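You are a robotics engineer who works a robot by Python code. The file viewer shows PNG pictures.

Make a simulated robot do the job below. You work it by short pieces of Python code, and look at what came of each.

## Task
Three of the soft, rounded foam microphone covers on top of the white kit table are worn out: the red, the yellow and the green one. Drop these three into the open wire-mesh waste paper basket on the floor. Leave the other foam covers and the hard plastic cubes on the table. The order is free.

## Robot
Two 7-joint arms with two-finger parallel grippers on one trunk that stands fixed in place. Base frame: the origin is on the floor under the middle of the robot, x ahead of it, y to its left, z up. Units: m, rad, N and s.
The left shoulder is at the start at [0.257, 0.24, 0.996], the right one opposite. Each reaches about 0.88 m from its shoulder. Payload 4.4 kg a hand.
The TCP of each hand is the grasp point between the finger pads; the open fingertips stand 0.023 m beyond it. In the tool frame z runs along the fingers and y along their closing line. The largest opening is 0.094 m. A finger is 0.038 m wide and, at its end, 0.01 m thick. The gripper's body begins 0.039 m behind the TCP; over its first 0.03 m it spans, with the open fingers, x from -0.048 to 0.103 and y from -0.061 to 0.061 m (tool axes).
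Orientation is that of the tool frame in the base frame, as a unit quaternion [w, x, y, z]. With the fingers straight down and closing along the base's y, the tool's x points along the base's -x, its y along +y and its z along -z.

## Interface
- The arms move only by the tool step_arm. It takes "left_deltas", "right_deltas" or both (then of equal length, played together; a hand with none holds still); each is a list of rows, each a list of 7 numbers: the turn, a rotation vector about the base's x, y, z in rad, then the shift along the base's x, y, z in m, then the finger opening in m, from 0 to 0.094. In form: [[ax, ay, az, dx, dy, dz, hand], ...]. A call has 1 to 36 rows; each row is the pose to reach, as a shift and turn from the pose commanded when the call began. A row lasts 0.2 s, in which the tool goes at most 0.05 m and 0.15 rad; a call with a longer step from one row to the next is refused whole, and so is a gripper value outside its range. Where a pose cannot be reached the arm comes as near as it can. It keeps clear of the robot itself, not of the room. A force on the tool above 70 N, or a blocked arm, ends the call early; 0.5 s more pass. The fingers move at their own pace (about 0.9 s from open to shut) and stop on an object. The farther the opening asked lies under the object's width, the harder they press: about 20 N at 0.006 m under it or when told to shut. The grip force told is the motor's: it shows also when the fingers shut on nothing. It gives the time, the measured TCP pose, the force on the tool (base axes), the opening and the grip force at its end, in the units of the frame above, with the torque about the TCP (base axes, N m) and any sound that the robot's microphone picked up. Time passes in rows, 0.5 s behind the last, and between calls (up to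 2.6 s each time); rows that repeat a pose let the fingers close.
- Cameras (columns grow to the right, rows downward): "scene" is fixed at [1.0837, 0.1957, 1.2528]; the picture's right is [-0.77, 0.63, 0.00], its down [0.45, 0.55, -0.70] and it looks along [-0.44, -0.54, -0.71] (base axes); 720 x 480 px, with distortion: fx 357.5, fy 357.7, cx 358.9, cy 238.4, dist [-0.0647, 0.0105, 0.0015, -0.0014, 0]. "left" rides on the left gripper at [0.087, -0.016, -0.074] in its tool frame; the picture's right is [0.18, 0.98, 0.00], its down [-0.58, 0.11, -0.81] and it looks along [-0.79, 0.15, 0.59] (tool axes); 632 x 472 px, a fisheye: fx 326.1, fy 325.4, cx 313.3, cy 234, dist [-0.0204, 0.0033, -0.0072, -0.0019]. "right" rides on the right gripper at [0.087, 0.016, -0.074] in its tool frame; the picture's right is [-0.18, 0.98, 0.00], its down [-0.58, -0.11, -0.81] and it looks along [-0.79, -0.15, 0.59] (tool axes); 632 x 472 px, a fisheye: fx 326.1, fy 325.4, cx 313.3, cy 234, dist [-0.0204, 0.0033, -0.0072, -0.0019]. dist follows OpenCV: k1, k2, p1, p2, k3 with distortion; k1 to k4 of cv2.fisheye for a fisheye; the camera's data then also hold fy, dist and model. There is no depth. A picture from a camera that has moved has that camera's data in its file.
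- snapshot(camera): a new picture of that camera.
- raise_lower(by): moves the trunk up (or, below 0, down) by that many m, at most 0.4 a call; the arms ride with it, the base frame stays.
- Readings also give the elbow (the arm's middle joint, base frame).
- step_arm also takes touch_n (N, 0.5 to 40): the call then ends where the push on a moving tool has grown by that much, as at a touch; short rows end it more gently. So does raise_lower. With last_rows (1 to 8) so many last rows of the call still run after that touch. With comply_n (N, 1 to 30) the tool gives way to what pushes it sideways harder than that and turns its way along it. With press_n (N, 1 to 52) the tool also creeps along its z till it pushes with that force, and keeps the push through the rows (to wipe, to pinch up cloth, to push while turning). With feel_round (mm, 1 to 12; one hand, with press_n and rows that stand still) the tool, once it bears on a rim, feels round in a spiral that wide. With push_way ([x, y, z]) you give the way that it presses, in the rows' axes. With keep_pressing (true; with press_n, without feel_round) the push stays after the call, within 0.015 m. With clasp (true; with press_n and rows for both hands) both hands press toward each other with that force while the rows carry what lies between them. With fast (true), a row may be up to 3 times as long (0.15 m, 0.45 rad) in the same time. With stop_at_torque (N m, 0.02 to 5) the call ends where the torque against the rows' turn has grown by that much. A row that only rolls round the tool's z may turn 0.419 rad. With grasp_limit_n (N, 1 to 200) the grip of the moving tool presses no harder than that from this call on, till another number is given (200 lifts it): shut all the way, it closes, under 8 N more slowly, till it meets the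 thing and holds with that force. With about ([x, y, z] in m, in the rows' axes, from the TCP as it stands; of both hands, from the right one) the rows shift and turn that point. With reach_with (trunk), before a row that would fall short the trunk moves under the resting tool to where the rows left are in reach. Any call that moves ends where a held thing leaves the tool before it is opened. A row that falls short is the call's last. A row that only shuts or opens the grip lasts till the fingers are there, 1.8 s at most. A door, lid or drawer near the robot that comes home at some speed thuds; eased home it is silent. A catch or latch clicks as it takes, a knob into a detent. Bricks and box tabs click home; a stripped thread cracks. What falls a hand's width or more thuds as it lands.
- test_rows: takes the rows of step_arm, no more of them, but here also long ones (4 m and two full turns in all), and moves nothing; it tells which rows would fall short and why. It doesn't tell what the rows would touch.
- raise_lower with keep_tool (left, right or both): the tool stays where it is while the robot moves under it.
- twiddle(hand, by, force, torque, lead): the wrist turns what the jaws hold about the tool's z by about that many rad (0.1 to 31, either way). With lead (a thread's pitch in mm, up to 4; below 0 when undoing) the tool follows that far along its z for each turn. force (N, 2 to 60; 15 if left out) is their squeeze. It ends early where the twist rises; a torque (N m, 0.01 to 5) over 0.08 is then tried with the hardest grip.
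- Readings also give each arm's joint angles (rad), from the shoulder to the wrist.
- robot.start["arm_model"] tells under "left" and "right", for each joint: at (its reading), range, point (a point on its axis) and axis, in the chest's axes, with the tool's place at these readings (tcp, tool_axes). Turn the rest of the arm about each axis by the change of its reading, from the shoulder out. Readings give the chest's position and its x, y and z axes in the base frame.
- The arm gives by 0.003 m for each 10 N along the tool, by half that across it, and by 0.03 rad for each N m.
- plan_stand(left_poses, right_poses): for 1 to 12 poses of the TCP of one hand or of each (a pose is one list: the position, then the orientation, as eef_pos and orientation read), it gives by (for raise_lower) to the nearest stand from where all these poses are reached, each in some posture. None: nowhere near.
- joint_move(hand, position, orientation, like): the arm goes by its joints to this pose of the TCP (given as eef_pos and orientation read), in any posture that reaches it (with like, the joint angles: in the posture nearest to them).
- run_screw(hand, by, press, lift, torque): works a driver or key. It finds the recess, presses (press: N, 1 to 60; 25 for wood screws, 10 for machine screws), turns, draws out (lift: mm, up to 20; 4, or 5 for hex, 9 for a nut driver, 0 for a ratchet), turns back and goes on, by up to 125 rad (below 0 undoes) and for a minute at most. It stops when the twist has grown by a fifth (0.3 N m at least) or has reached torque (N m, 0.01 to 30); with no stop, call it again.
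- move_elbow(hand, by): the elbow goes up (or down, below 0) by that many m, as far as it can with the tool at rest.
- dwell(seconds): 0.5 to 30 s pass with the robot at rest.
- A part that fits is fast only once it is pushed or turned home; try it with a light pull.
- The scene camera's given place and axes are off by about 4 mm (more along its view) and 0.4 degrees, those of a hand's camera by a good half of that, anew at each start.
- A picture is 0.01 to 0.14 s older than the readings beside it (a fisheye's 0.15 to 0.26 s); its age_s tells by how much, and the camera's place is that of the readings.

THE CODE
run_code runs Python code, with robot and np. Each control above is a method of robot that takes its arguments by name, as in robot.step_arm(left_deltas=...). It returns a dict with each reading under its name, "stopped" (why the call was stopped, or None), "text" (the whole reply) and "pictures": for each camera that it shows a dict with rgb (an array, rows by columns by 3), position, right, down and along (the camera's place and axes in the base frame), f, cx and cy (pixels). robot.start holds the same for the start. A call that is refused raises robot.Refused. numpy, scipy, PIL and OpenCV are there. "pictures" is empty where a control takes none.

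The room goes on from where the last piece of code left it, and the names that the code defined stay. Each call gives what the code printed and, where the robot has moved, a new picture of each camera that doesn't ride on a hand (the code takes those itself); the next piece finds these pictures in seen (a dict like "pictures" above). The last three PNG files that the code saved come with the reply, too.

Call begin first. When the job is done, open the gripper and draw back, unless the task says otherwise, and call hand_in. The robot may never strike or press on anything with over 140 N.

Request:
begin()

```text
The code runs in /workdir/runs/start0.
t: 0.0
left_eef_pos: [0.5113, 0.0414, 0.6052]
left_orientation: [0.0, 0.0, 1.0, 0.001]
left_wrist_force: [-0.2, -0.2, 0.9]
left_wrist_torque: [0.02, -0.01, -0.01]
left_gripper_width: 0.0942
left_grasp_force: 0.0
left_joint angles: [1.258, 0.684, -0.99, 2.157, 0.7, -1.808, 1.464]
left_elbow: [0.4526, 0.3774, 0.711]
right_eef_pos: [0.4347, -0.3019, 0.5411]
right_orientation: [0.0, 0.0, 1.0, 0.0]
right_wrist_force: [0.0, 0.8, 0.3]
right_wrist_torque: [0.01, 0.0, 0.02]
right_gripper_width: 0.0939
right_grasp_force: 0.1
right_joint angles: [0.346, 0.946, -0.271, 2.281, 0.571, -1.47, 0.799]
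right_elbow: [0.1861, -0.5369, 0.762]
trunk travel left (down, up): [-0.025, 0.363]
chest position: [0.2171, -0.0007, 1.0157]
chest axes: [[0.6907, -0.0003, -0.7231], [0.0004, 1.0, 0.0], [0.7231, -0.0003, 0.6907]]
at 0 s; pictures: scene
```

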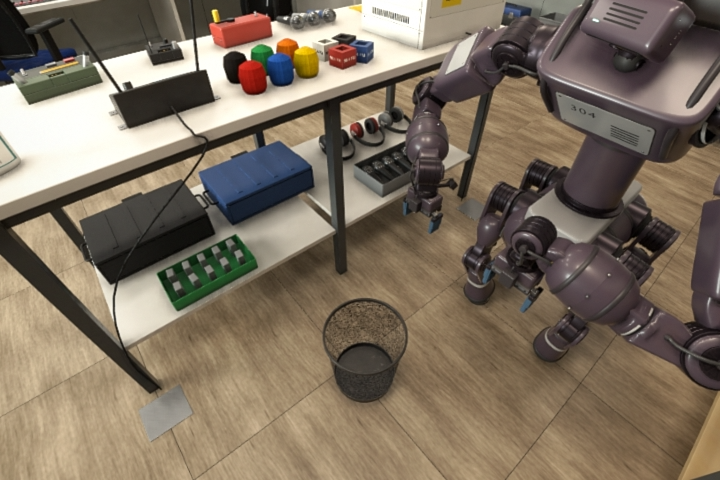

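```python
from PIL import Image
import cv2
print(robot.start.keys())
for k,v in robot.start.items():
    if k not in ('pictures',): print(k, v)
P={}
for c in ['scene','left','right']:
    r=robot.snapshot(camera=c)
    P[c]=r['pictures'][c]
    print({k:v for k,v in P[c].items() if k!='rgb'})
im=Image.fromarray(P['scene']['rgb'])
im.crop((180,0,420,130)).resize((1440,780),Image.LANCZOS).save('a.png')
Image.fromarray(P['left']['rgb']).save('l.png')
Image.fromarray(P['right']['rgb']).save('r.png')
```

```text
dict_keys(['stopped', 'text', 't', 'left_eef_pos', 'left_orientation', 'left_wrist_force', 'left_wrist_torque', 'left_gripper_width', 'left_grasp_force', 'left_joint angles', 'left_elbow', 'right_eef_pos', 'right_orientation', 'right_wrist_force', 'right_wrist_torque', 'right_gripper_width', 'right_grasp_force', 'right_joint angles', 'right_elbow', 'trunk travel left (down, up)', 'chest position', 'chest axes', 'pictures', 'arm_model'])
stopped None
text t: 0.0
left_eef_pos: [0.5113, 0.0414, 0.6052]
left_orientation: [0.0, 0.0, 1.0, 0.001]
left_wrist_force: [-0.2, -0.2, 0.9]
left_wrist_torque: [0.02, -0.01, -0.01]
left_gripper_width: 0.0942
left_grasp_force: 0.0
left_joint angles: [1.258, 0.684, -0.99, 2.157, 0.7, -1.808, 1.464]
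left_elbow: [0.4526, 0.3774, 0.711]
right_eef_pos: [0.4347, -0.3019, 0.5411]
right_orientation: [0.0, 0.0, 1.0, 0.0]
right_wrist_force: [0.0, 0.8, 0.3]
right_wrist_torque: [0.01, 0.0, 0.02]
right_gripper_width: 0.0939
right_grasp_force: 0.1
right_joint angles: [0.346, 0.946, -0.271, 2.281, 0.571, -1.47, 0.799]
right_elbow: [0.1861, -0.5369, 0.762]
trunk travel left (down, up): [-0.025, 0.363]
chest position: [0.2171, -0.0007, 1.0157]
chest axes: [[0.6907, -0.0003, -0.7231], [0.0004, 1.0, 0.0], [0.7231, -0.0003, 0.6907]]
t 0.0
left_eef_pos [0.5113, 0.0414, 0.6052]
left_orientation [0.0, 0.0, 1.0, 0.001]
left_wrist_force [-0.2, -0.2, 0.9]
left_wrist_torque [0.02, -0.01, -0.01]
left_gripper_width 0.0942
left_grasp_force 0.0
left_joint angles [1.258, 0.684, -0.99, 2.157, 0.7, -1.808, 1.464]
left_elbow [0.4526, 0.3774, 0.711]
right_eef_pos [0.4347, -0.3019, 0.5411]
right_orientation [0.0, 0.0, 1.0, 0.0]
right_wrist_force [0.0, 0.8, 0.3]
right_wrist_torque [0.01, 0.0, 0.02]
right_gripper_width 0.0939
right_grasp_force 0.1
right_joint angles [0.346, 0.946, -0.271, 2.281, 0.571, -1.47, 0.799]
right_elbow [0.1861, -0.5369, 0.762]
trunk travel left (down, up) [-0.025, 0.363]
chest position [0.2171, -0.0007, 1.0157]
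chest axes [[0.6907, -0.0003, -0.7231], [0.0004, 1.0, 0.0], [0.7231, -0.0003, 0.6907]]
arm_model {'left': {'at': [1.25803, 0.68469, -0.99013, 2.1574, 0.70005, -1.80834, 1.46398], 'range': [[-1.15192, 2.96706], [-0.40143, 2.56563], [-2.56563, 2.56563], [0.03491, 2.51327], [-2.86234, 2.86234], [-2.00713, 2.00713], [-3.00197, 3.00197]], 'point': [[0.02, 0.1708, 0.0], [0.0408, 0.2403, 0.0145], [0.1399, 0.29, -0.0037], [0.3858, 0.3786, -0.0405], [0.4063, 0.2682, -0.0154], [0.383, 0.0411, 0.0404], [0.4228, 0.0411, 0.0024]], 'axis': [[0.0, -0.9553, -0.2955], [0.3078, -0.2812, 0.909], [-0.882, -0.4428, 0.1617], [-0.0615, -0.232, -0.9708], [0.099, 0.9664, -0.2372], [-0.6869, -0.1061, -0.719], [-0.7231, 0.0001, 0.6907]], 'slides': [False, False, False, False, False, False, False], 'tcp': [0.5002, 0.0411, -0.0715], 'tool_axes': [[-0.6907, 0.0004, -0.7231], [0.0004, 1.0, 0.0003], [0.7231, -0.0001, -0.6907]]}, 'right': {'at': [0.3461, 0.94597, -0.27088, 2.28167, 0.56985, -1.46939, 0.79971], 'range': [[-1.15192, 2.96706], [-0.40143, 2.56563], [-2.56563, 2.56563], [0.03491, 2.51327], [-2.86234, 2.86234], [-2.00713, 2.00713], [-3.00197, 3.00197]], 'point': [[0.02, -0.1708, 0.0], [0.0274, -0.2444, 0.0012], [0.0578, -0.3339, -0.0594], [0.1593, -0.5347, -0.1975], [0.2467, -0.4696, -0.1606], [0.3763, -0.3018, -0.0593], [0.4161, -0.3018, -0.0972]], 'axis': [[0.0, -0.9553, 0.2955], [-0.9407, -0.1003, -0.3241], [0.2709, -0.797, -0.5398], [0.0549, -0.547, 0.8353], [0.5514, 0.714, 0.4314], [0.4953, -0.6963, 0.5194], [0.7236, -0.0001, -0.6902]], 'slides': [False, False, False, False, False, False, False], 'tcp': [0.4935, -0.3018, -0.1711], 'tool_axes': [[-0.6902, -0.0008, -0.7236], [-0.0004, 1.0, -0.0007], [0.7236, -0.0001, -0.6902]]}}
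{'position': array([1.0837, 0.1957, 1.2528]), 'right': array([-0.7741,  0.6331,  0.    ]), 'down': array([ 0.4522,  0.5529, -0.6999]), 'along': array([-0.4431, -0.5418, -0.7142]), 'f': 357.5, 'cx': 358.9, 'cy': 238.4, 'fy': 357.7, 'dist': array([-0.0647,  0.0105,  0.0015, -0.0014,  0.    ]), 'model': 'radial', 'age_s': 0.038}
{'position': array([0.425 , 0.0244, 0.6774]), 'right': array([-0.1849,  0.9828,  0.0012]), 'down': array([0.5821, 0.1085, 0.8058]), 'along': array([ 0.7918,  0.1497, -0.5922]), 'f': 326.1, 'cx': 313.3, 'cy': 234.0, 'fy': 325.4, 'dist': array([-0.0204,  0.0033, -0.0072, -0.0019]), 'model': 'fisheye', 'age_s': 0.227}
{'position': array([ 0.348 , -0.2865,  0.6144]), 'right': array([ 1.829e-01,  9.831e-01, -4.000e-04]), 'down': array([ 0.5814, -0.1079,  0.8064]), 'along': array([ 0.7928, -0.1477, -0.5913]), 'f': 326.1, 'cx': 313.3, 'cy': 234.0, 'fy': 325.4, 'dist': array([-0.0204,  0.0033, -0.0072, -0.0019]), 'model': 'fisheye', 'age_s': 0.17}
at 0 s; pictures: a.png, l.png, r.png
```

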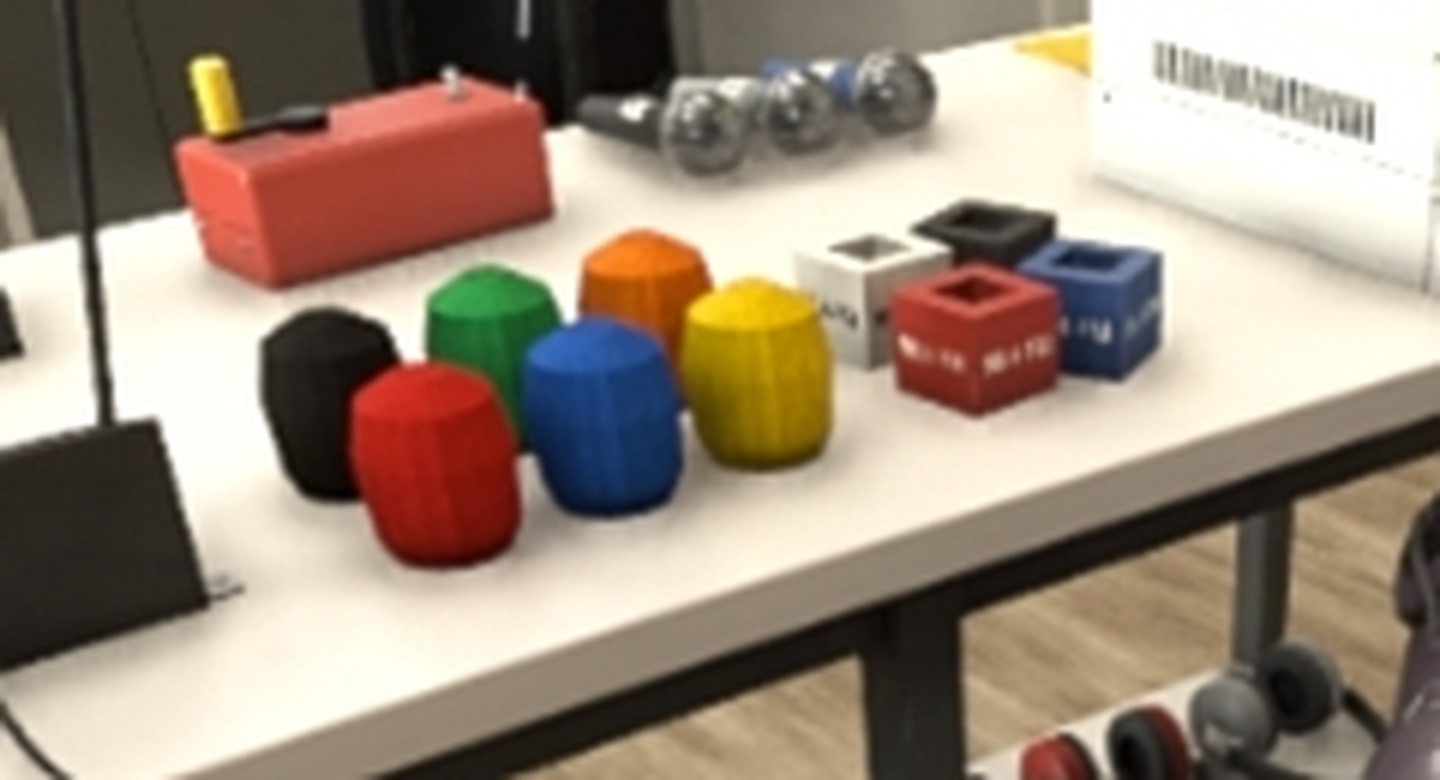

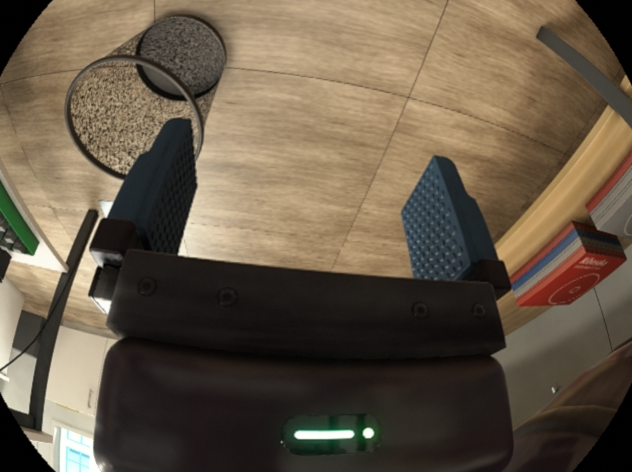

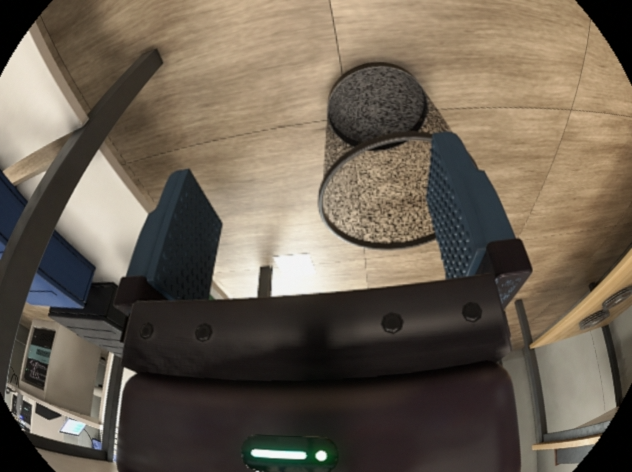

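```python
from scipy.spatial.transform import Rotation as Ro
np.set_printoptions(precision=4,suppress=True)
def Km(p): return np.array([[p['f'],0,p['cx']],[0,p['fy'],p['cy']],[0,0,1.]])
def Rc(p): return np.array([p['right'],p['down'],p['along']]).T
def ray(p,u,v):
    pt=np.array([[[u,v]]],float)
    if p['model']=='fisheye':
        xd=(u-p['cx'])/p['f']; yd=(v-p['cy'])/p['fy']; td=np.hypot(xd,yd); k=p['dist']; t=td
        for i in range(30):
            t=td/(1+k[0]*t**2+k[1]*t**4+k[2]*t**6+k[3]*t**8)
        d=np.array([np.sin(t)*xd/max(td,1e-9),np.sin(t)*yd/max(td,1e-9),np.cos(t)])
    else:
        x,y=cv2.undistortPoints(pt,Km(p),np.array(p['dist']))[0,0]; d=np.array([x,y,1])
    d=Rc(p)@d
    return np.array(p['position']),d/np.linalg.norm(d)
def proj(p,X):
    X=np.atleast_2d(np.array(X,float)); c=(X-p['position'])@Rc(p)
    if p['model']=='fisheye':
        r=np.hypot(c[:,0],c[:,1]); t=np.arctan2(r,c[:,2]); k=p['dist']
        td=t*(1+k[0]*t**2+k[1]*t**4+k[2]*t**6+k[3]*t**8)
        return np.c_[p['cx']+p['f']*td*c[:,0]/r,p['cy']+p['fy']*td*c[:,1]/r]
    return cv2.projectPoints(c,np.zeros(3),np.zeros(3),Km(p),np.array(p['dist']))[0][:,0]
def onz(p,u,v,z):
    o,d=ray(p,u,v); return o+d*(z-o[2])/d[2]
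def tri(obs):
    A=np.zeros((3,3));b=np.zeros(3);rs=[]
    for p,u,v in obs:
        o,d=ray(p,u,v);M=np.eye(3)-np.outer(d,d);A+=M;b+=M@o;rs.append((o,M))
    X=np.linalg.solve(A,b)
    return X,[float(np.linalg.norm(M@(X-o))) for o,M in rs]
S=P['scene']
for n,uv in dict(legmid=(341,273),legL=(153,391),legR=(462,197),basket_bottom=(364,373)).items():
    print(n,onz(S,*uv,0))
print('rim',tri([(S,365,333),(P['left'],134,117),(P['right'],383,190)]))
print('leg',tri([(S,341,273),(P['right'],156,52)]))
for z in [0.7,0.75,0.8,0.85,0.9]:
    print(z,[onz(S,*uv,z) for uv in [(0,206),(333,89),(420,60),(254,91),(281,83),(307,75)]])
im.crop((0,0,520,420)).resize((1560,1260),Image.LANCZOS).save('a.png')
```

```text
legmid [ 0.5059 -0.6375  0.    ]
legL [ 1.346  -0.6317  0.    ]
legR [-0.3443 -0.6408  0.    ]
basket_bottom [ 0.7218 -0.2174  0.    ]
rim (array([ 0.7207, -0.2305,  0.2595]), [0.008365565845849897, 0.013278419699098848, 0.015680283455751814])
leg (array([ 0.4976, -0.6502, -0.0179]), [0.0007025602880105537, 0.0007025602880108741])
0.7 [array([ 1.3712, -0.8909,  0.7   ]), array([ 0.3193, -0.8917,  0.7   ]), array([-0.166 , -0.9057,  0.7   ]), array([ 0.5552, -1.0694,  0.7   ]), array([ 0.4397, -1.0684,  0.7   ]), array([ 0.3176, -1.0712,  0.7   ])]
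0.75 [array([ 1.3452, -0.7926,  0.75  ]), array([ 0.3884, -0.7934,  0.75  ]), array([-0.053 , -0.8061,  0.75  ]), array([ 0.603, -0.955,  0.75 ]), array([ 0.498 , -0.9541,  0.75  ]), array([ 0.3869, -0.9566,  0.75  ])]
0.8 [array([ 1.3192, -0.6944,  0.8   ]), array([ 0.4576, -0.695 ,  0.8   ]), array([ 0.0601, -0.7064,  0.8   ]), array([ 0.6508, -0.8405,  0.8   ]), array([ 0.5562, -0.8397,  0.8   ]), array([ 0.4562, -0.842 ,  0.8   ])]
0.85 [array([ 1.2932, -0.5961,  0.85  ]), array([ 0.5267, -0.5967,  0.85  ]), array([ 0.1731, -0.6068,  0.85  ]), array([ 0.6986, -0.7261,  0.85  ]), array([ 0.6145, -0.7254,  0.85  ]), array([ 0.5255, -0.7274,  0.85  ])]
0.9 [array([ 1.2672, -0.4978,  0.9   ]), array([ 0.5958, -0.4983,  0.9   ]), array([ 0.2861, -0.5072,  0.9   ]), array([ 0.7464, -0.6117,  0.9   ]), array([ 0.6727, -0.611 ,  0.9   ]), array([ 0.5948, -0.6129,  0.9   ])]
at 0 s; pictures: a.png
```

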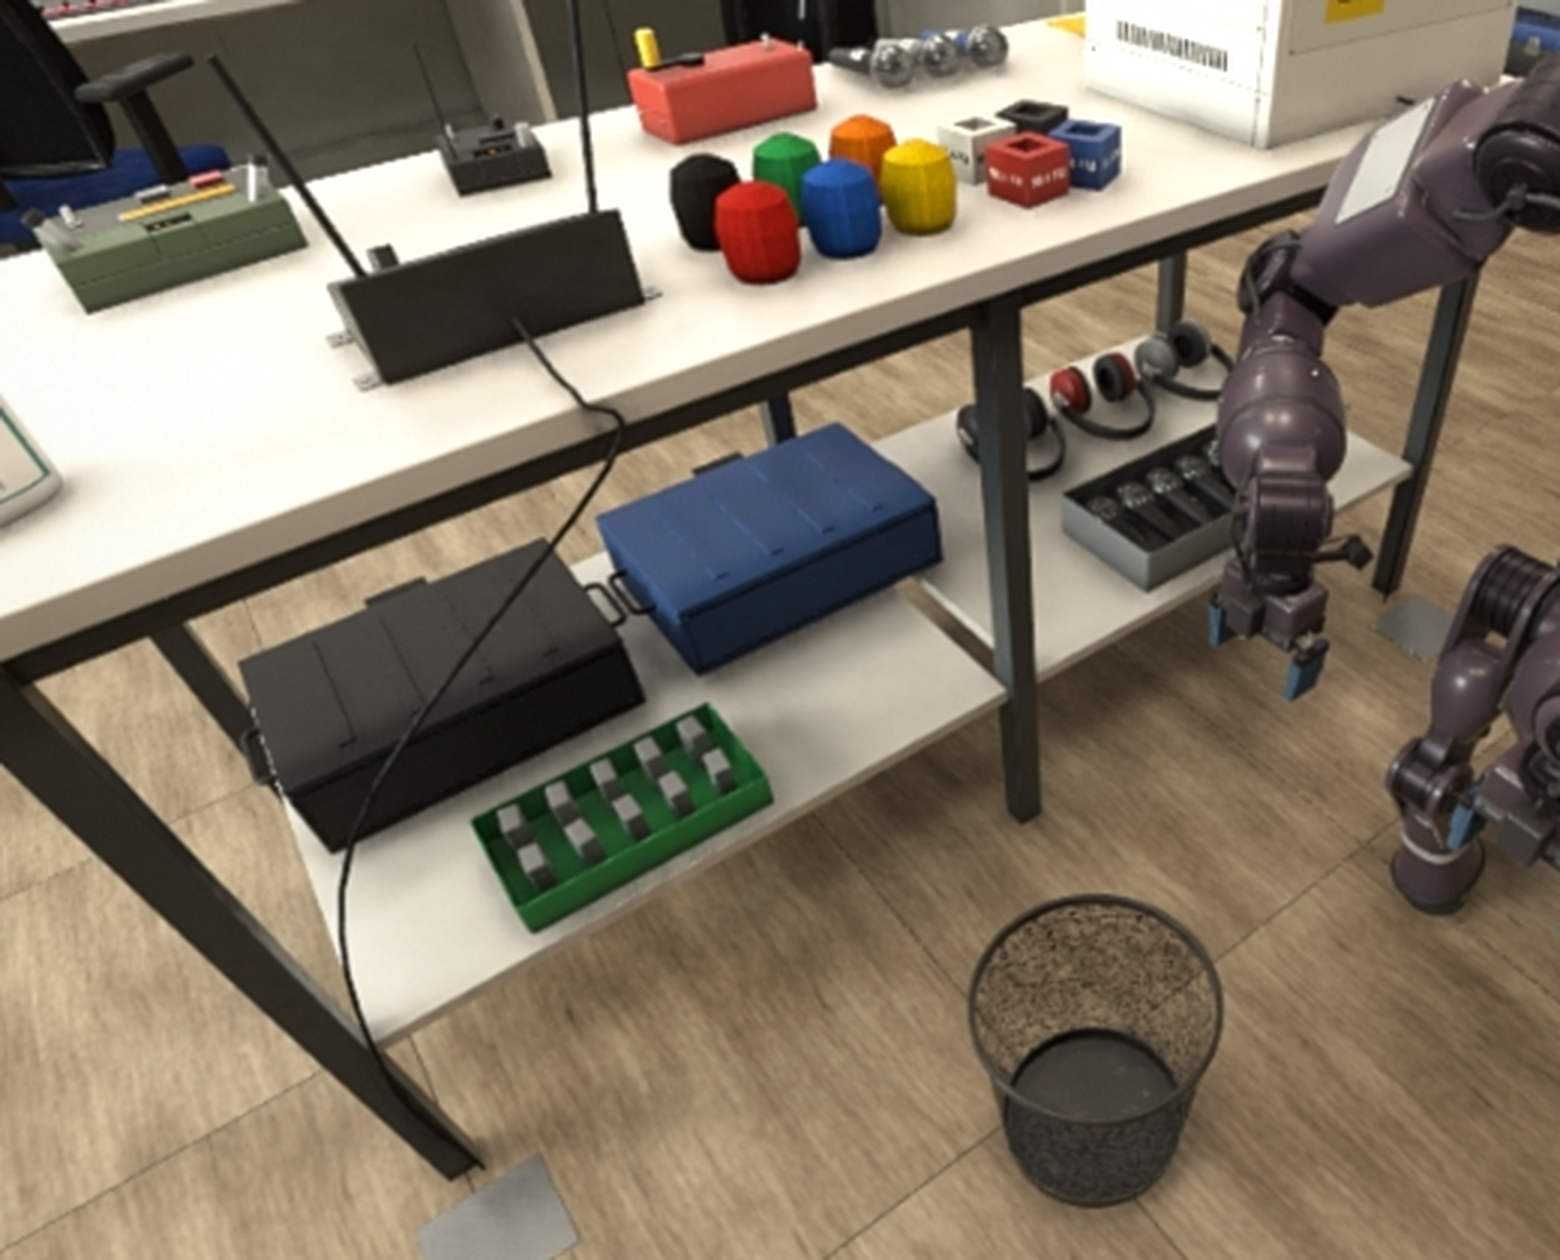

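```python
AM=robot.start['arm_model']
def fk(hand,q,st):
    m=AM[hand]; Rm=np.eye(3); t=np.zeros(3); pts=[]
    for i in range(7):
        p=np.array(m['point'][i]); a=np.array(m['axis'][i]); a=a/np.linalg.norm(a)
        pts.append(Rm@p+t)
        Ri=Ro.from_rotvec(a*(q[i]-m['at'][i])).as_matrix()
        t=Rm@(p-Ri@p)+t; Rm=Rm@Ri
    pts.append(Rm@np.array(m['tcp'])+t)
    C=np.array(st['chest axes']).T; c=np.array(st['chest position'])
    return np.array(pts)@C.T+c, C@Rm@np.array(m['tool_axes']).T
st=robot.start
pts,Rt=fk('right',st['right_joint angles'],st); print(pts,Rt)
print(proj(S,pts))
def q2R(q): return Ro.from_quat([q[1],q[2],q[3],q[0]])
def R2q(R): x,y,z,w=R.as_quat(); return [float(w),float(x),float(y),float(z)]
R0=q2R([0,0,1,0])
def yawR(deg): return Ro.from_euler('z',deg,degrees=True)*R0
poses=[list(p)+R2q(yawR(-45)) for p in [(0.69,-0.735,0.89),(0.69,-0.735,1.05),(0.525,-0.735,0.89),(0.61,-0.82,0.89),(0.61,-0.82,1.05)]]
print(robot.plan_stand(right_poses=poses)['text'])
print(robot.plan_stand(right_poses=poses+[[0.72,-0.22,0.45]+R2q(yawR(0))])['text'])
print(robot.plan_stand(right_poses=poses+[[0.72,-0.22,0.36]+R2q(yawR(0))])['text'])
# basket rim
for z in [0.24,0.26,0.28,0.3]:
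    a=np.array([onz(S,u/3,v/3,z) for u,v in [(970,1010),(1222,1010),(1095,897),(1095,1122)]])
    print(z,a.mean(0),np.linalg.norm(a[0]-a[1]),np.linalg.norm(a[2]-a[3]))
```

```text
[[ 0.2308 -0.1715  1.0012]
 [ 0.2368 -0.2451  0.9967]
 [ 0.2139 -0.3346  0.9329]
 [ 0.1841 -0.5354  0.7641]
 [ 0.2711 -0.4704  0.7263]
 [ 0.434  -0.3027  0.7024]
 [ 0.434  -0.3027  0.6475]
 [ 0.4338 -0.3027  0.5404]] [[-1.     -0.0007 -0.0011]
 [-0.0007  1.     -0.0002]
 [ 0.0011 -0.0003 -1.    ]]
[[552.8     51.2718]
 [521.6441  44.85  ]
 [488.9885  59.9587]
 [430.7039  94.023 ]
 [425.6536 120.0299]
 [428.878  169.5966]
 [426.206  186.0516]
 [421.5355 214.7255]]
by: None
by: None
by: None
0.24 [ 0.7095 -0.2304  0.24  ] 0.26362881904449886 0.26310446118048786
0.26 [ 0.7169 -0.222   0.26  ] 0.25842287870001834 0.25790887545417485
0.28 [ 0.7243 -0.2136  0.28  ] 0.25321693835553766 0.252713289727862
0.3 [ 0.7317 -0.2052  0.3   ] 0.24801099801105694 0.247517704001549
at 0 s; pictures: scene
```

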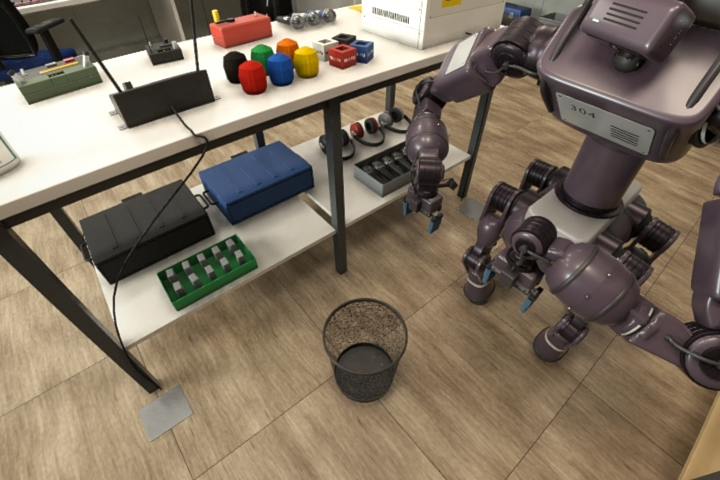

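```python
def toolR(yaw,tilt):
    # tilt>0: fingers lean forward (away from the camera side)
    return Ro.from_euler('z',yaw,degrees=True)*Ro.from_euler('y',-tilt,degrees=True)*R0
print(toolR(-45,30).as_matrix())
for tilt in [0,15,30,45]:
    out=[]
    for p in [(0.69,-0.735,0.89),(0.69,-0.735,1.0),(0.525,-0.735,0.89),(0.61,-0.82,0.89),(0.61,-0.82,1.0)]:
        out.append(robot.plan_stand(right_poses=[list(p)+R2q(toolR(-45,tilt))])['text'])
    print(tilt,out)
for tilt in [0,20,40]:
    print(tilt,[robot.plan_stand(right_poses=[[0.72,-0.22,z]+R2q(toolR(0,tilt))])['text'] for z in (0.3,0.35,0.4,0.45,0.5,0.6)])
```

```text
[[-0.6124  0.7071  0.3536]
 [ 0.6124  0.7071 -0.3536]
 [-0.5    -0.     -0.866 ]]
0 ['by: 0.0', 'by: None', 'by: 0.0', 'by: None', 'by: None']
15 ['by: 0.0', 'by: 0.0', 'by: 0.0', 'by: 0.0', 'by: 0.0']
30 ['by: 0.0', 'by: 0.0', 'by: 0.0', 'by: 0.0', 'by: 0.0']
45 ['by: 0.0', 'by: 0.0', 'by: 0.0', 'by: 0.0', 'by: 0.0']
0 ['by: None', 'by: 0.0', 'by: 0.0', 'by: 0.0', 'by: 0.0', 'by: 0.0']
20 ['by: None', 'by: 0.0', 'by: 0.0', 'by: 0.0', 'by: 0.0', 'by: 0.0']
40 ['by: 0.0', 'by: 0.0', 'by: 0.0', 'by: 0.0', 'by: 0.0', 'by: 0.0']
at 0 s; pictures: scene
```

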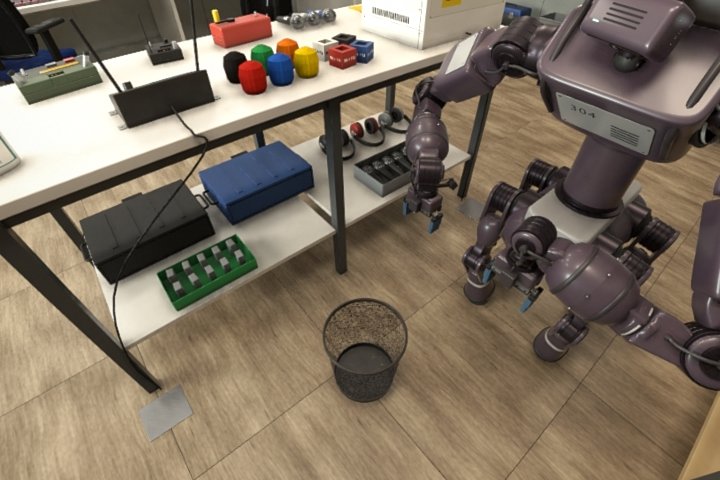

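```python
ST=robot.start
def show(r,h='right'):
    print('stop',r['stopped'],'t',r['t'],'pos',r[h+'_eef_pos'],'q',r[h+'_orientation'],'F',r[h+'_wrist_force'],'w',r[h+'_gripper_width'],'gf',r[h+'_grasp_force'])
    print('  elbow',r[h+'_elbow'],'j',r[h+'_joint angles'],'chest',r['chest position'])
    extra=[l for l in r['text'].split('\n') if not l.startswith(('t:','left_','right_','chest','trunk'))]
    if extra: print('  ',extra)
GR={'right':0.094,'left':0.094}
def mkrows(pos,R=None,g=None,h='right',v=0.03,w=0.1,hold=0):
    p0=np.array(ST[h+'_eef_pos']); Rr=q2R(ST[h+'_orientation'])
    d=np.array(pos)-p0 if pos is not None else np.zeros(3)
    rv=(R*Rr.inv()).as_rotvec() if R is not None else np.zeros(3)
    g=GR[h] if g is None else g
    n=max(1,int(np.ceil(max(np.linalg.norm(d)/v,np.linalg.norm(rv)/w))))
    rows=[[*map(float,rv*i/n),*map(float,d*i/n),g] for i in range(1,n+1)]
    return rows+[rows[-1]]*hold
def go(pos,R=None,g=None,h='right',v=0.03,w=0.1,hold=0,**kw):
    global ST
    rows=mkrows(pos,R,g,h,v,w,hold)
    r=robot.step_arm(**{h+'_deltas':rows},**kw)
    if g is not None: GR[h]=g
    ST=r; show(r,h); return r
def test(pos,R=None,h='right',v=0.03,w=0.1):
    print(robot.test_rows(**{h+'_deltas':mkrows(pos,R,None,h,v,w)})['text'])
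test((0.52,-0.25,0.56))
go((0.47,-0.27,0.54),v=0.015)
go((0.52,-0.25,0.56),v=0.015)
```

```text
every row is in reach
stop None t 1.3 pos [0.47, -0.2707, 0.5397] q [0.0, 0.0, 1.0, 0.0] F [0.0, 0.4, 0.9] w 0.0939 gf 0.1
  elbow [0.2194, -0.5089, 0.7285] j [0.496, 0.881, -0.333, 2.232, 0.564, -1.562, 0.817] chest [0.217, -0.0006, 1.0158]
   ["right joints allow a turn about the tool's z of: [2.094, -4.538]"]
stop None t 2.6 pos [0.522, -0.2494, 0.5589] q [0.0, 0.0, 1.0, 0.0] F [0.5, 0.8, 1.0] w 0.0939 gf 0.0
  elbow [0.272, -0.4893, 0.7109] j [0.658, 0.841, -0.342, 2.178, 0.618, -1.669, 0.82] chest [0.2171, -0.0006, 1.0157]
   ["right joints allow a turn about the tool's z of: [1.92, -4.363]"]
at 3 s; pictures: scene
```

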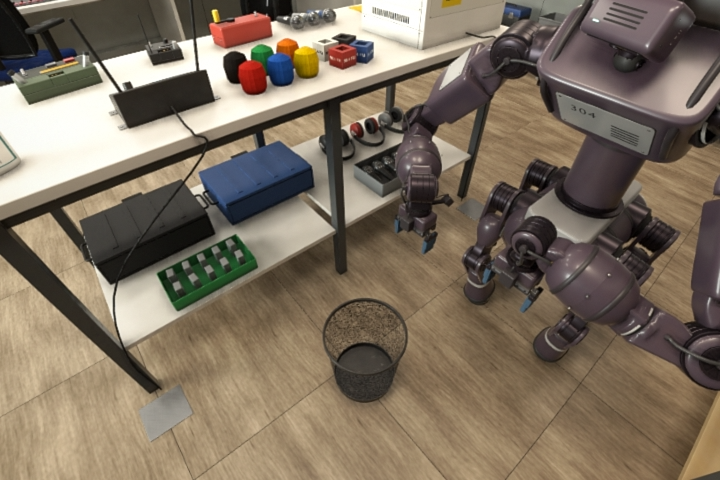

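```python
go((0.60,-0.24,0.60),toolR(0,10),v=0.02)
go((0.68,-0.24,0.65),toolR(0,20),v=0.02)
def snap(c='right',fn=None,scale=2,rot=True):
    p=robot.snapshot(camera=c)['pictures'][c]
    if fn:
        i=Image.fromarray(p['rgb']); i=i.resize((i.width*scale,i.height*scale),Image.LANCZOS); i.save(fn)
    return p
robot.dwell(seconds=0.5)
B1=snap('right','r.png')
```

```text
stop None t 4.1 pos [0.5984, -0.2386, 0.601] q [0.086, 0.0, 0.996, 0.0] F [0.2, -0.9, -0.2] w 0.0939 gf 0.1
  elbow [0.3231, -0.4773, 0.7118] j [0.808, 0.834, -0.312, 2.152, 0.583, -1.669, 0.806] chest [0.2171, -0.0006, 1.0157]
   ["right joints allow a turn about the tool's z of: [1.745, -4.538]"]
stop None t 5.5 pos [0.678, -0.2426, 0.6504] q [0.174, 0.0, 0.985, 0.001] F [0.0, -0.4, 1.0] w 0.0939 gf 0.1
  elbow [0.3755, -0.4676, 0.7211] j [0.955, 0.843, -0.274, 2.082, 0.552, -1.623, 0.759] chest [0.2171, -0.0006, 1.0157]
   ["right joints allow a turn about the tool's z of: [1.745, -4.363]"]
at 6 s; pictures: scene, r.png
```

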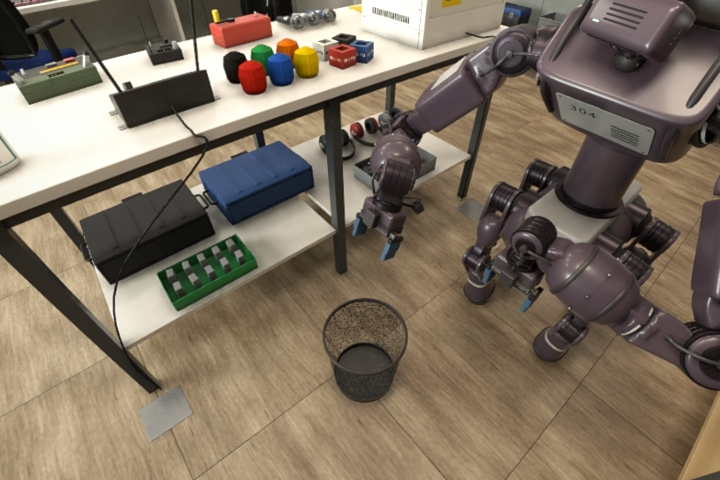

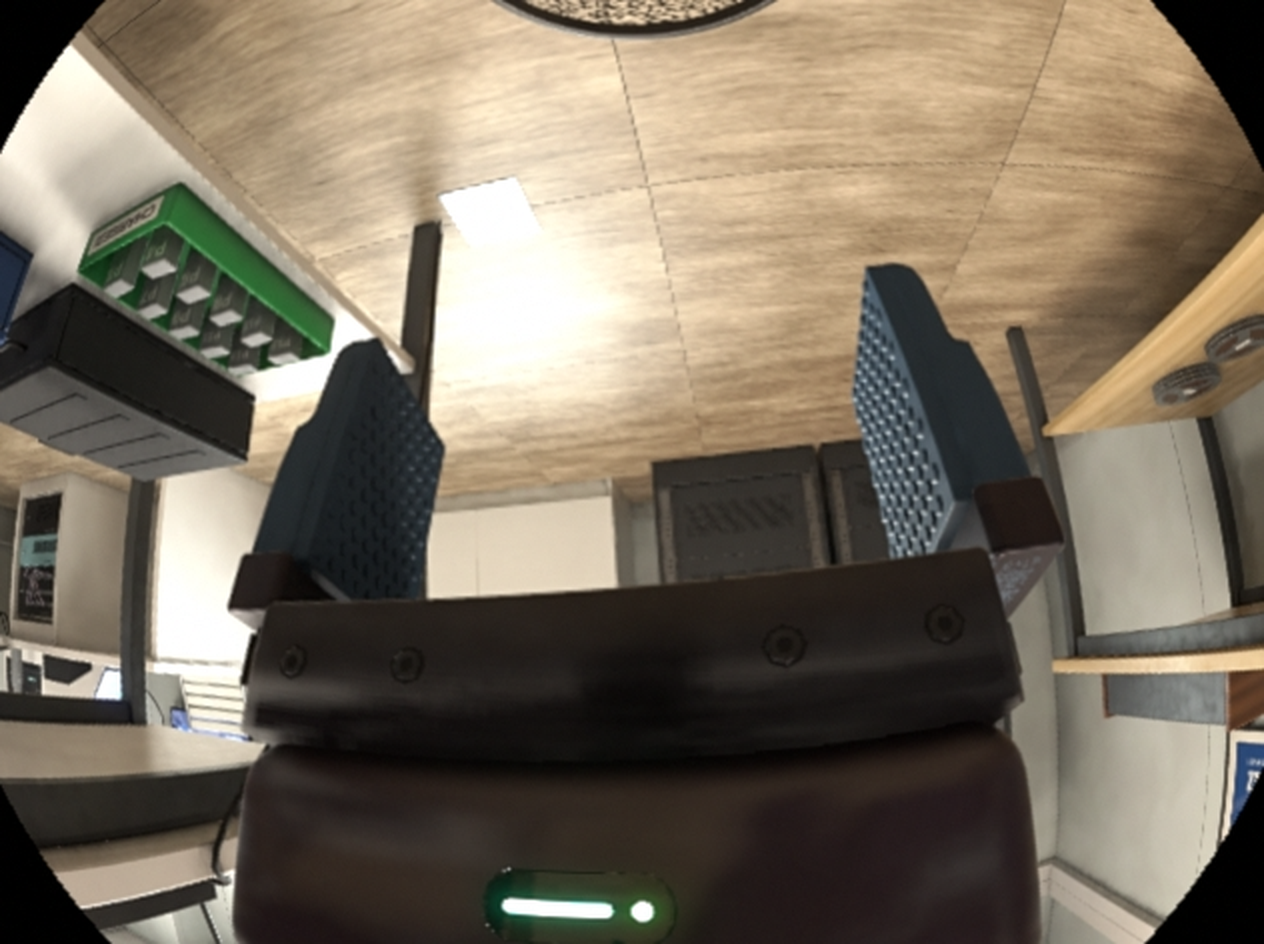

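```python
ST=robot.raise_lower(by=0.1); show(ST); show(ST,'left'); print(ST['chest axes'],ST['trunk travel left (down, up)'])
print(fk('right',ST['right_joint angles'],ST)[0])
```

```text
stop None t 7.8 pos [0.6798, -0.2415, 0.7476] q [0.175, -0.002, 0.985, 0.001] F [0.0, 0.4, 0.7] w 0.0939 gf 0.1
  elbow [0.342, -0.429, 0.822] j [0.784, 0.658, -0.316, 1.833, 0.511, -1.583, 0.611] chest [0.1465, -0.0003, 1.1168]
stop None t 7.8 pos [0.5119, 0.0417, 0.7025] q [0.0, 0.0, 1.0, 0.001] F [-0.6, -0.9, -0.1] w 0.0942 gf 0.0
  elbow [0.3521, 0.3434, 0.7896] j [0.862, 0.454, -0.789, 1.955, 0.593, -1.864, 1.15] chest [0.1465, -0.0003, 1.1168]
[[0.8948, 0.0, -0.4465], [0.0, 1.0, 0.0], [0.4465, 0.0, 0.8948]] [-0.125, 0.263]
[[ 0.1644 -0.1711  1.1079]
 [ 0.1809 -0.2432  1.1064]
 [ 0.2208 -0.3028  1.02  ]
 [ 0.342  -0.4275  0.8214]
 [ 0.4446 -0.3764  0.8309]
 [ 0.6241 -0.2411  0.8995]
 [ 0.643  -0.2412  0.848 ]
 [ 0.6798 -0.2413  0.7475]]
at 8 s; pictures: scene
```

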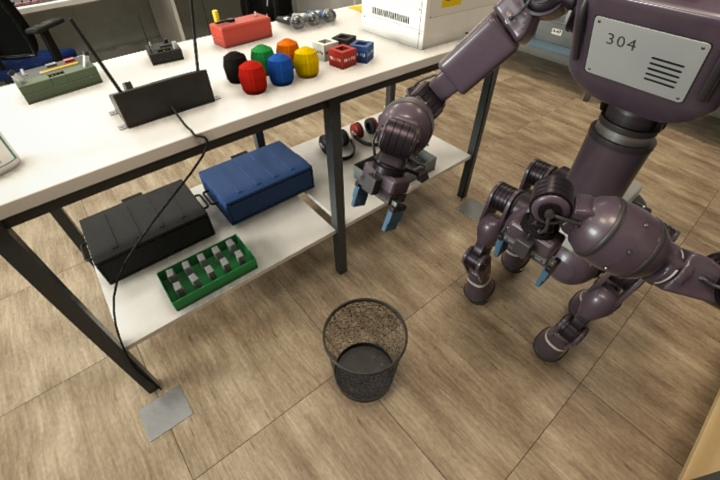

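```python
for tilt in [15,20,25,30,40]:
    out=[]
    for p in [(0.69,-0.735,0.89),(0.67,-0.715,1.0),(0.525,-0.735,0.89),(0.61,-0.82,0.89),(0.59,-0.80,1.0)]:
        out.append(robot.plan_stand(right_poses=[list(p)+R2q(toolR(-45,tilt))])['text'])
    print(tilt,out)
print([robot.plan_stand(right_poses=[[0.72,-0.22,z]+R2q(toolR(0,25))])['text'] for z in (0.35,0.4,0.45,0.5,0.55,0.6)])
test((0.68,-0.26,1.0),toolR(0,30))
go((0.68,-0.25,0.87),toolR(0,25))
go((0.68,-0.26,1.0),toolR(-10,30))
```

```text
15 ['by: -0.1', 'by: -0.1', 'by: 0.0', 'by: -0.1', 'by: -0.1']
20 ['by: -0.1', 'by: -0.1', 'by: 0.0', 'by: -0.1', 'by: -0.1']
25 ['by: -0.1', 'by: -0.1', 'by: 0.0', 'by: -0.1', 'by: -0.1']
30 ['by: -0.1', 'by: -0.1', 'by: 0.0', 'by: -0.1', 'by: -0.1']
40 ['by: -0.1', 'by: 0.0', 'by: 0.0', 'by: -0.1', 'by: -0.1']
['by: -0.1', 'by: -0.1', 'by: -0.1', 'by: -0.1', 'by: -0.1', 'by: -0.1']
every row is in reach
stop None t 9.2 pos [0.682, -0.2488, 0.8717] q [0.215, 0.002, 0.977, -0.001] F [0.1, 0.0, -0.4] w 0.0939 gf 0.1
  elbow [0.377, -0.4399, 0.8539] j [0.89, 0.724, -0.209, 2.009, 0.6, -1.791, 0.653] chest [0.1452, 0.0009, 1.1173]
   ["right joints allow a turn about the tool's z of: [2.793, -4.189]"]
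stop None t 10.8 pos [0.6781, -0.2619, 1.0017] q [0.26, 0.086, 0.962, -0.022] F [1.1, -0.4, -0.1] w 0.0939 gf 0.0
  elbow [0.4251, -0.5058, 0.9865] j [1.162, 1.061, -0.358, 2.103, 0.894, -1.829, 1.061] chest [0.1452, 0.0006, 1.1176]
   ["right joints allow a turn about the tool's z of: [2.094, -4.363]"]
at 11 s; pictures: scene
```

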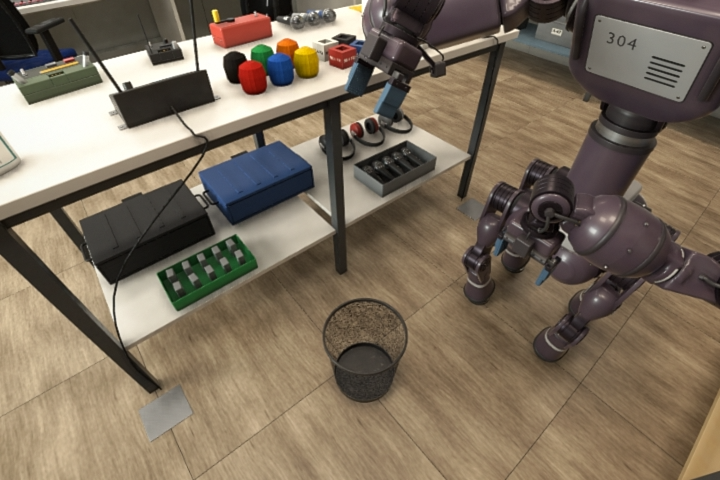

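```python
for n,uv in dict(boxcorner=(1268/3,146/3),boxback=(1087/3,87/3),recvR=(643/3,302/3),recvL=(388/3,382/3),redcube=(1030/3,204/3)).items():
    print(n,onz(S,*uv,0.85))
test((0.60,-0.42,1.03),toolR(-45,15))
go((0.64,-0.34,1.03),toolR(-30,22))
go((0.60,-0.44,1.04),toolR(-55,12))
robot.dwell(seconds=0.5)
V1=snap('right','r.png')
```

```text
boxcorner [ 0.0829 -0.6797  0.85  ]
boxback [ 0.0941 -0.9919  0.85  ]
recvR [ 0.8066 -0.7407  0.85  ]
recvL [ 1.0212 -0.7415  0.85  ]
redcube [ 0.4091 -0.7037  0.85  ]
every row is in reach
stop None t 12.2 pos [0.6379, -0.3399, 1.0328] q [0.182, 0.252, 0.949, -0.049] F [0.2, 0.0, 0.4] w 0.0939 gf 0.2
  elbow [0.3723, -0.5649, 1.0833] j [1.196, 1.405, -0.419, 2.11, 1.243, -1.801, 1.395] chest [0.1451, 0.0008, 1.1172]
   ["right joints allow a turn about the tool's z of: [1.571, -4.363]"]
stop None t 13.7 pos [0.602, -0.4373, 1.0357] q [0.094, 0.46, 0.882, -0.048] F [0.0, -1.1, 0.8] w 0.0939 gf 0.0
  elbow [0.2919, -0.5964, 1.1626] j [0.974, 1.716, -0.332, 2.009, 1.539, -1.656, 1.609] chest [0.1456, 0.001, 1.1168]
   ["right joints allow a turn about the tool's z of: [1.396, -4.538]"]
at 14 s; pictures: scene, r.png
```

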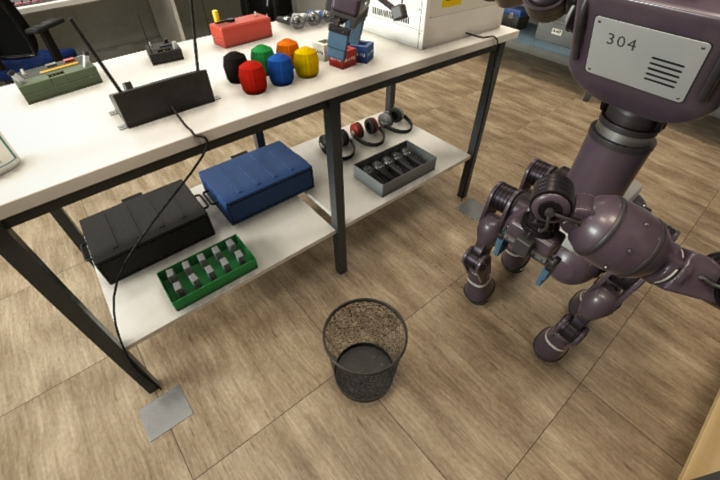

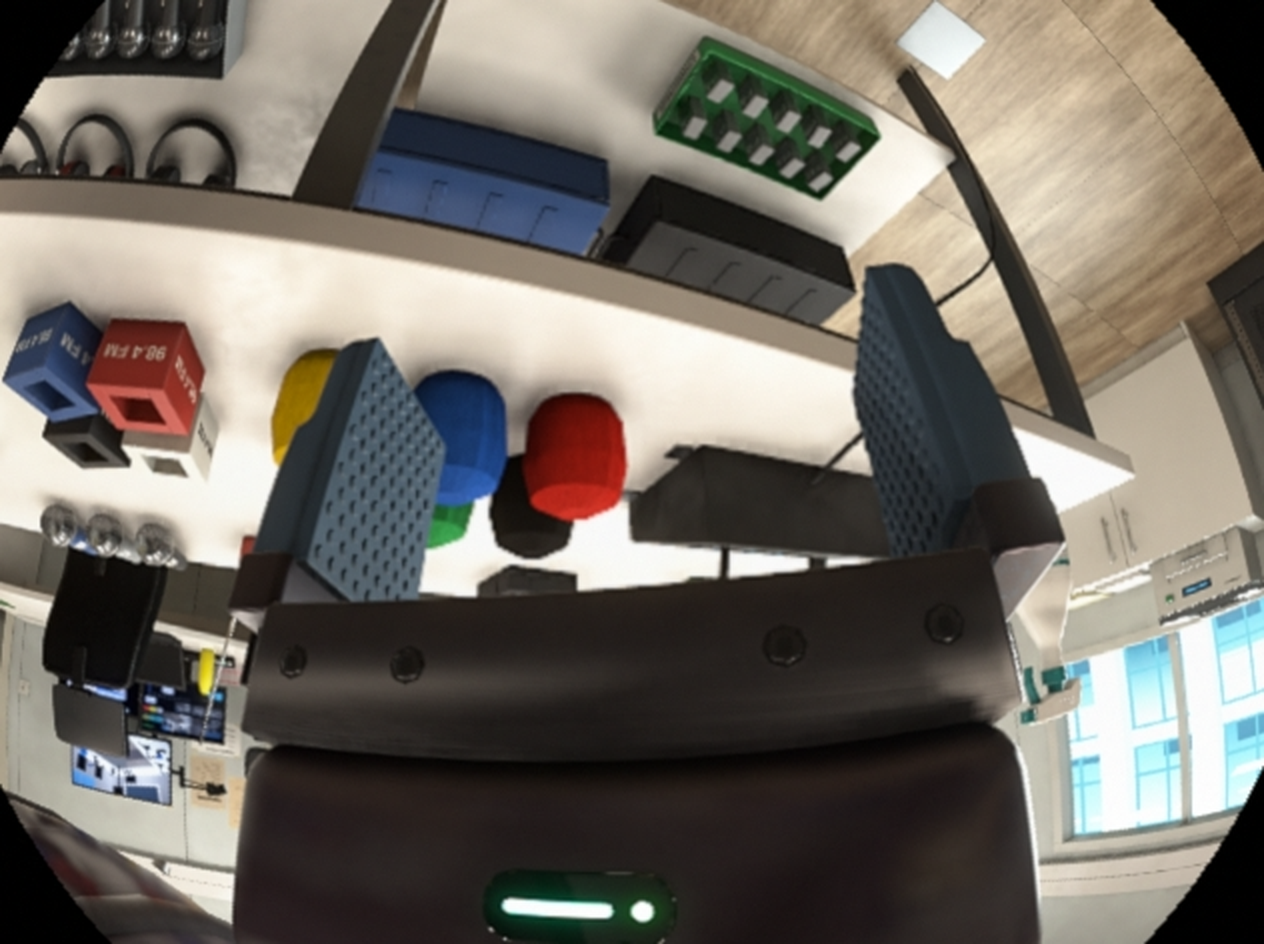

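```python
S=seen['scene']
print('red top',tri([(S,180+425/6,362/6),(V1,578/2,503/2)]))
print('redcube corner',tri([(S,180+1060/6,372/6),(V1,188/2,322/2)]))
test((0.56,-0.62,1.06),toolR(-55,5))
go((0.56,-0.62,1.06),toolR(-55,5))
robot.dwell(seconds=0.5)
V2=snap('right','r.png')
```

```text
red top (array([ 0.6976, -0.7102,  0.9366]), [0.0014625463647131665, 0.0014625463647129804])
redcube corner (array([ 0.4636, -0.5834,  0.921 ]), [0.01168008287701612, 0.011680082877015876])
every row is in reach
stop None t 16.0 pos [0.5614, -0.6192, 1.0574] q [0.039, 0.459, 0.887, -0.021] F [1.0, -0.2, -0.7] w 0.0939 gf 0.1
  elbow [0.2166, -0.5686, 1.2939] j [0.84, 2.168, -0.665, 1.662, 2.033, -1.255, 0.937] chest [0.1451, 0.001, 1.1175]
   ["right joints allow a turn about the tool's z of: [2.443, -4.014]"]
at 16 s; pictures: scene, r.png
```

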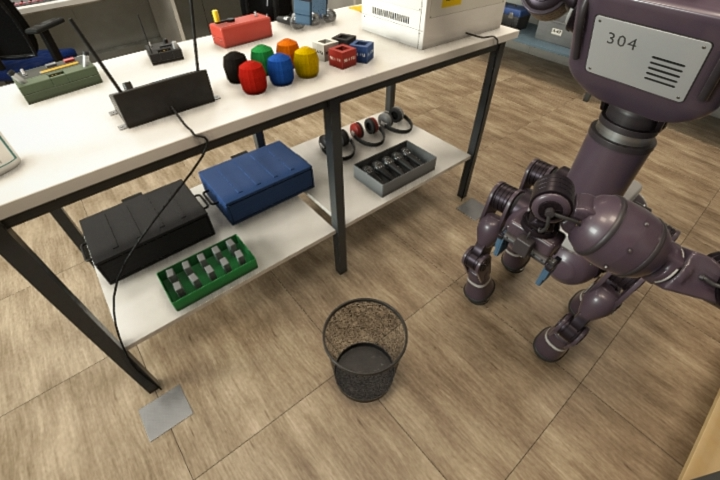

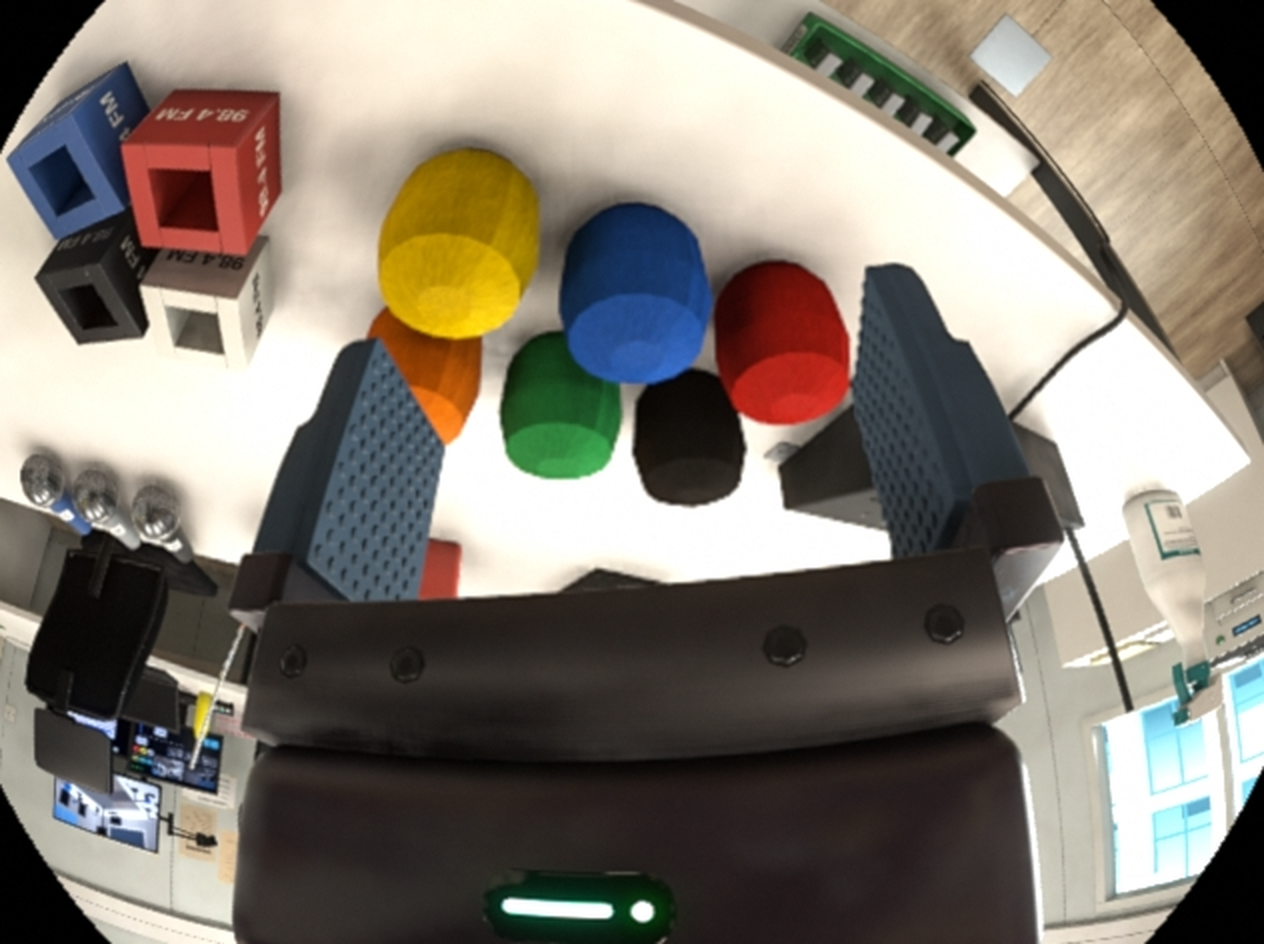

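```python
S=seen['scene']
tops={}
for n,(a,b) in dict(red=((427,368),(790,399)),blue=((595,322),(638,357)),yellow=((755,283),(446,303)),green=((490,270),(558,458))).items():
    X,e=tri([(S,180+a[0]/6-0.5,a[1]/6-0.5),(V2,b[0]/2-0.25,b[1]/2-0.25)]); tops[n]=X; print(n,X,e)
print('redcube bottom corner',tri([(V1,188/2,322/2),(V2,279/2,93/2)]), tri([(S,180+978/6-.5,412/6-.5),(V2,279/2,93/2)]))
print('redcube top corner',tri([(S,180+980/6-.5,320/6-.5),(V2,235/2,150/2)]))
print('ant base',tri([(V1,725/2,548/2),(V2,1070/2,530/2),(S,592/3,210/3)]))
print('recv corner',tri([(V1,632/2,540/2),(V2,783/2,508/2)]))
# antenna
o,d=ray(S,575/3,0); 
for y in [-0.74,-0.76,-0.78]: print(o+d*(y-o[1])/d[1])
def overlay(p,cents,fn,scale=2,prof=((0.0,0.025),(0.035,0.034),(0.068,0.027),(0.08,0.01)),z0=0.85,crop=None):
    i=cv2.resize(p['rgb'],None,fx=scale,fy=scale,interpolation=cv2.INTER_CUBIC)
    th=np.linspace(0,2*np.pi,40)
    for c in cents:
        for h,r in prof:
            uv=proj(p,np.c_[c[0]+r*np.cos(th),c[1]+r*np.sin(th),np.full(40,z0+h)])
            cv2.polylines(i,[((uv+0.5)*scale-0.5).round().astype(np.int32)],False,(255,0,255),1)
    if crop: i=i[crop[1]*scale:crop[3]*scale,crop[0]*scale:crop[2]*scale]
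    Image.fromarray(i).save(fn)
overlay(V2,tops.values(),'a.png',4,crop=(160,50,460,280))
overlay(S,tops.values(),'b.png',8,crop=(200,20,350,110))
```

```text
red [ 0.6958 -0.7212  0.9343] [0.004396028206065696, 0.004396028206065846]
blue [ 0.6141 -0.7216  0.936 ] [0.005361956367029272, 0.005361956367029138]
yellow [ 0.5292 -0.7232  0.9342] [0.005137904624068349, 0.005137904624068173]
green [ 0.613  -0.8183  0.9348] [0.0030464369470341317, 0.003046436947033945]
redcube bottom corner (array([ 0.4283, -0.6936,  0.8619]), [0.0011277685320582548, 0.0011277685320582353]) (array([ 0.4223, -0.6955,  0.8551]), [0.0031760137543964725, 0.003176013754396342])
redcube top corner (array([ 0.4183, -0.7001,  0.898 ]), [0.0051373261106836855, 0.005137326110683749])
ant base (array([ 0.8301, -0.6858,  0.9745]), [0.03545647167110025, 0.03872142798039383, 0.023865089740675915])
recv corner (array([ 0.8171, -0.8809,  0.8981]), [0.0005754833623348619, 0.0005754833623346382])
[ 0.7951 -0.74    1.0813]
[ 0.789  -0.76    1.0776]
[ 0.7828 -0.78    1.074 ]
at 16 s; pictures: a.png, b.png
```

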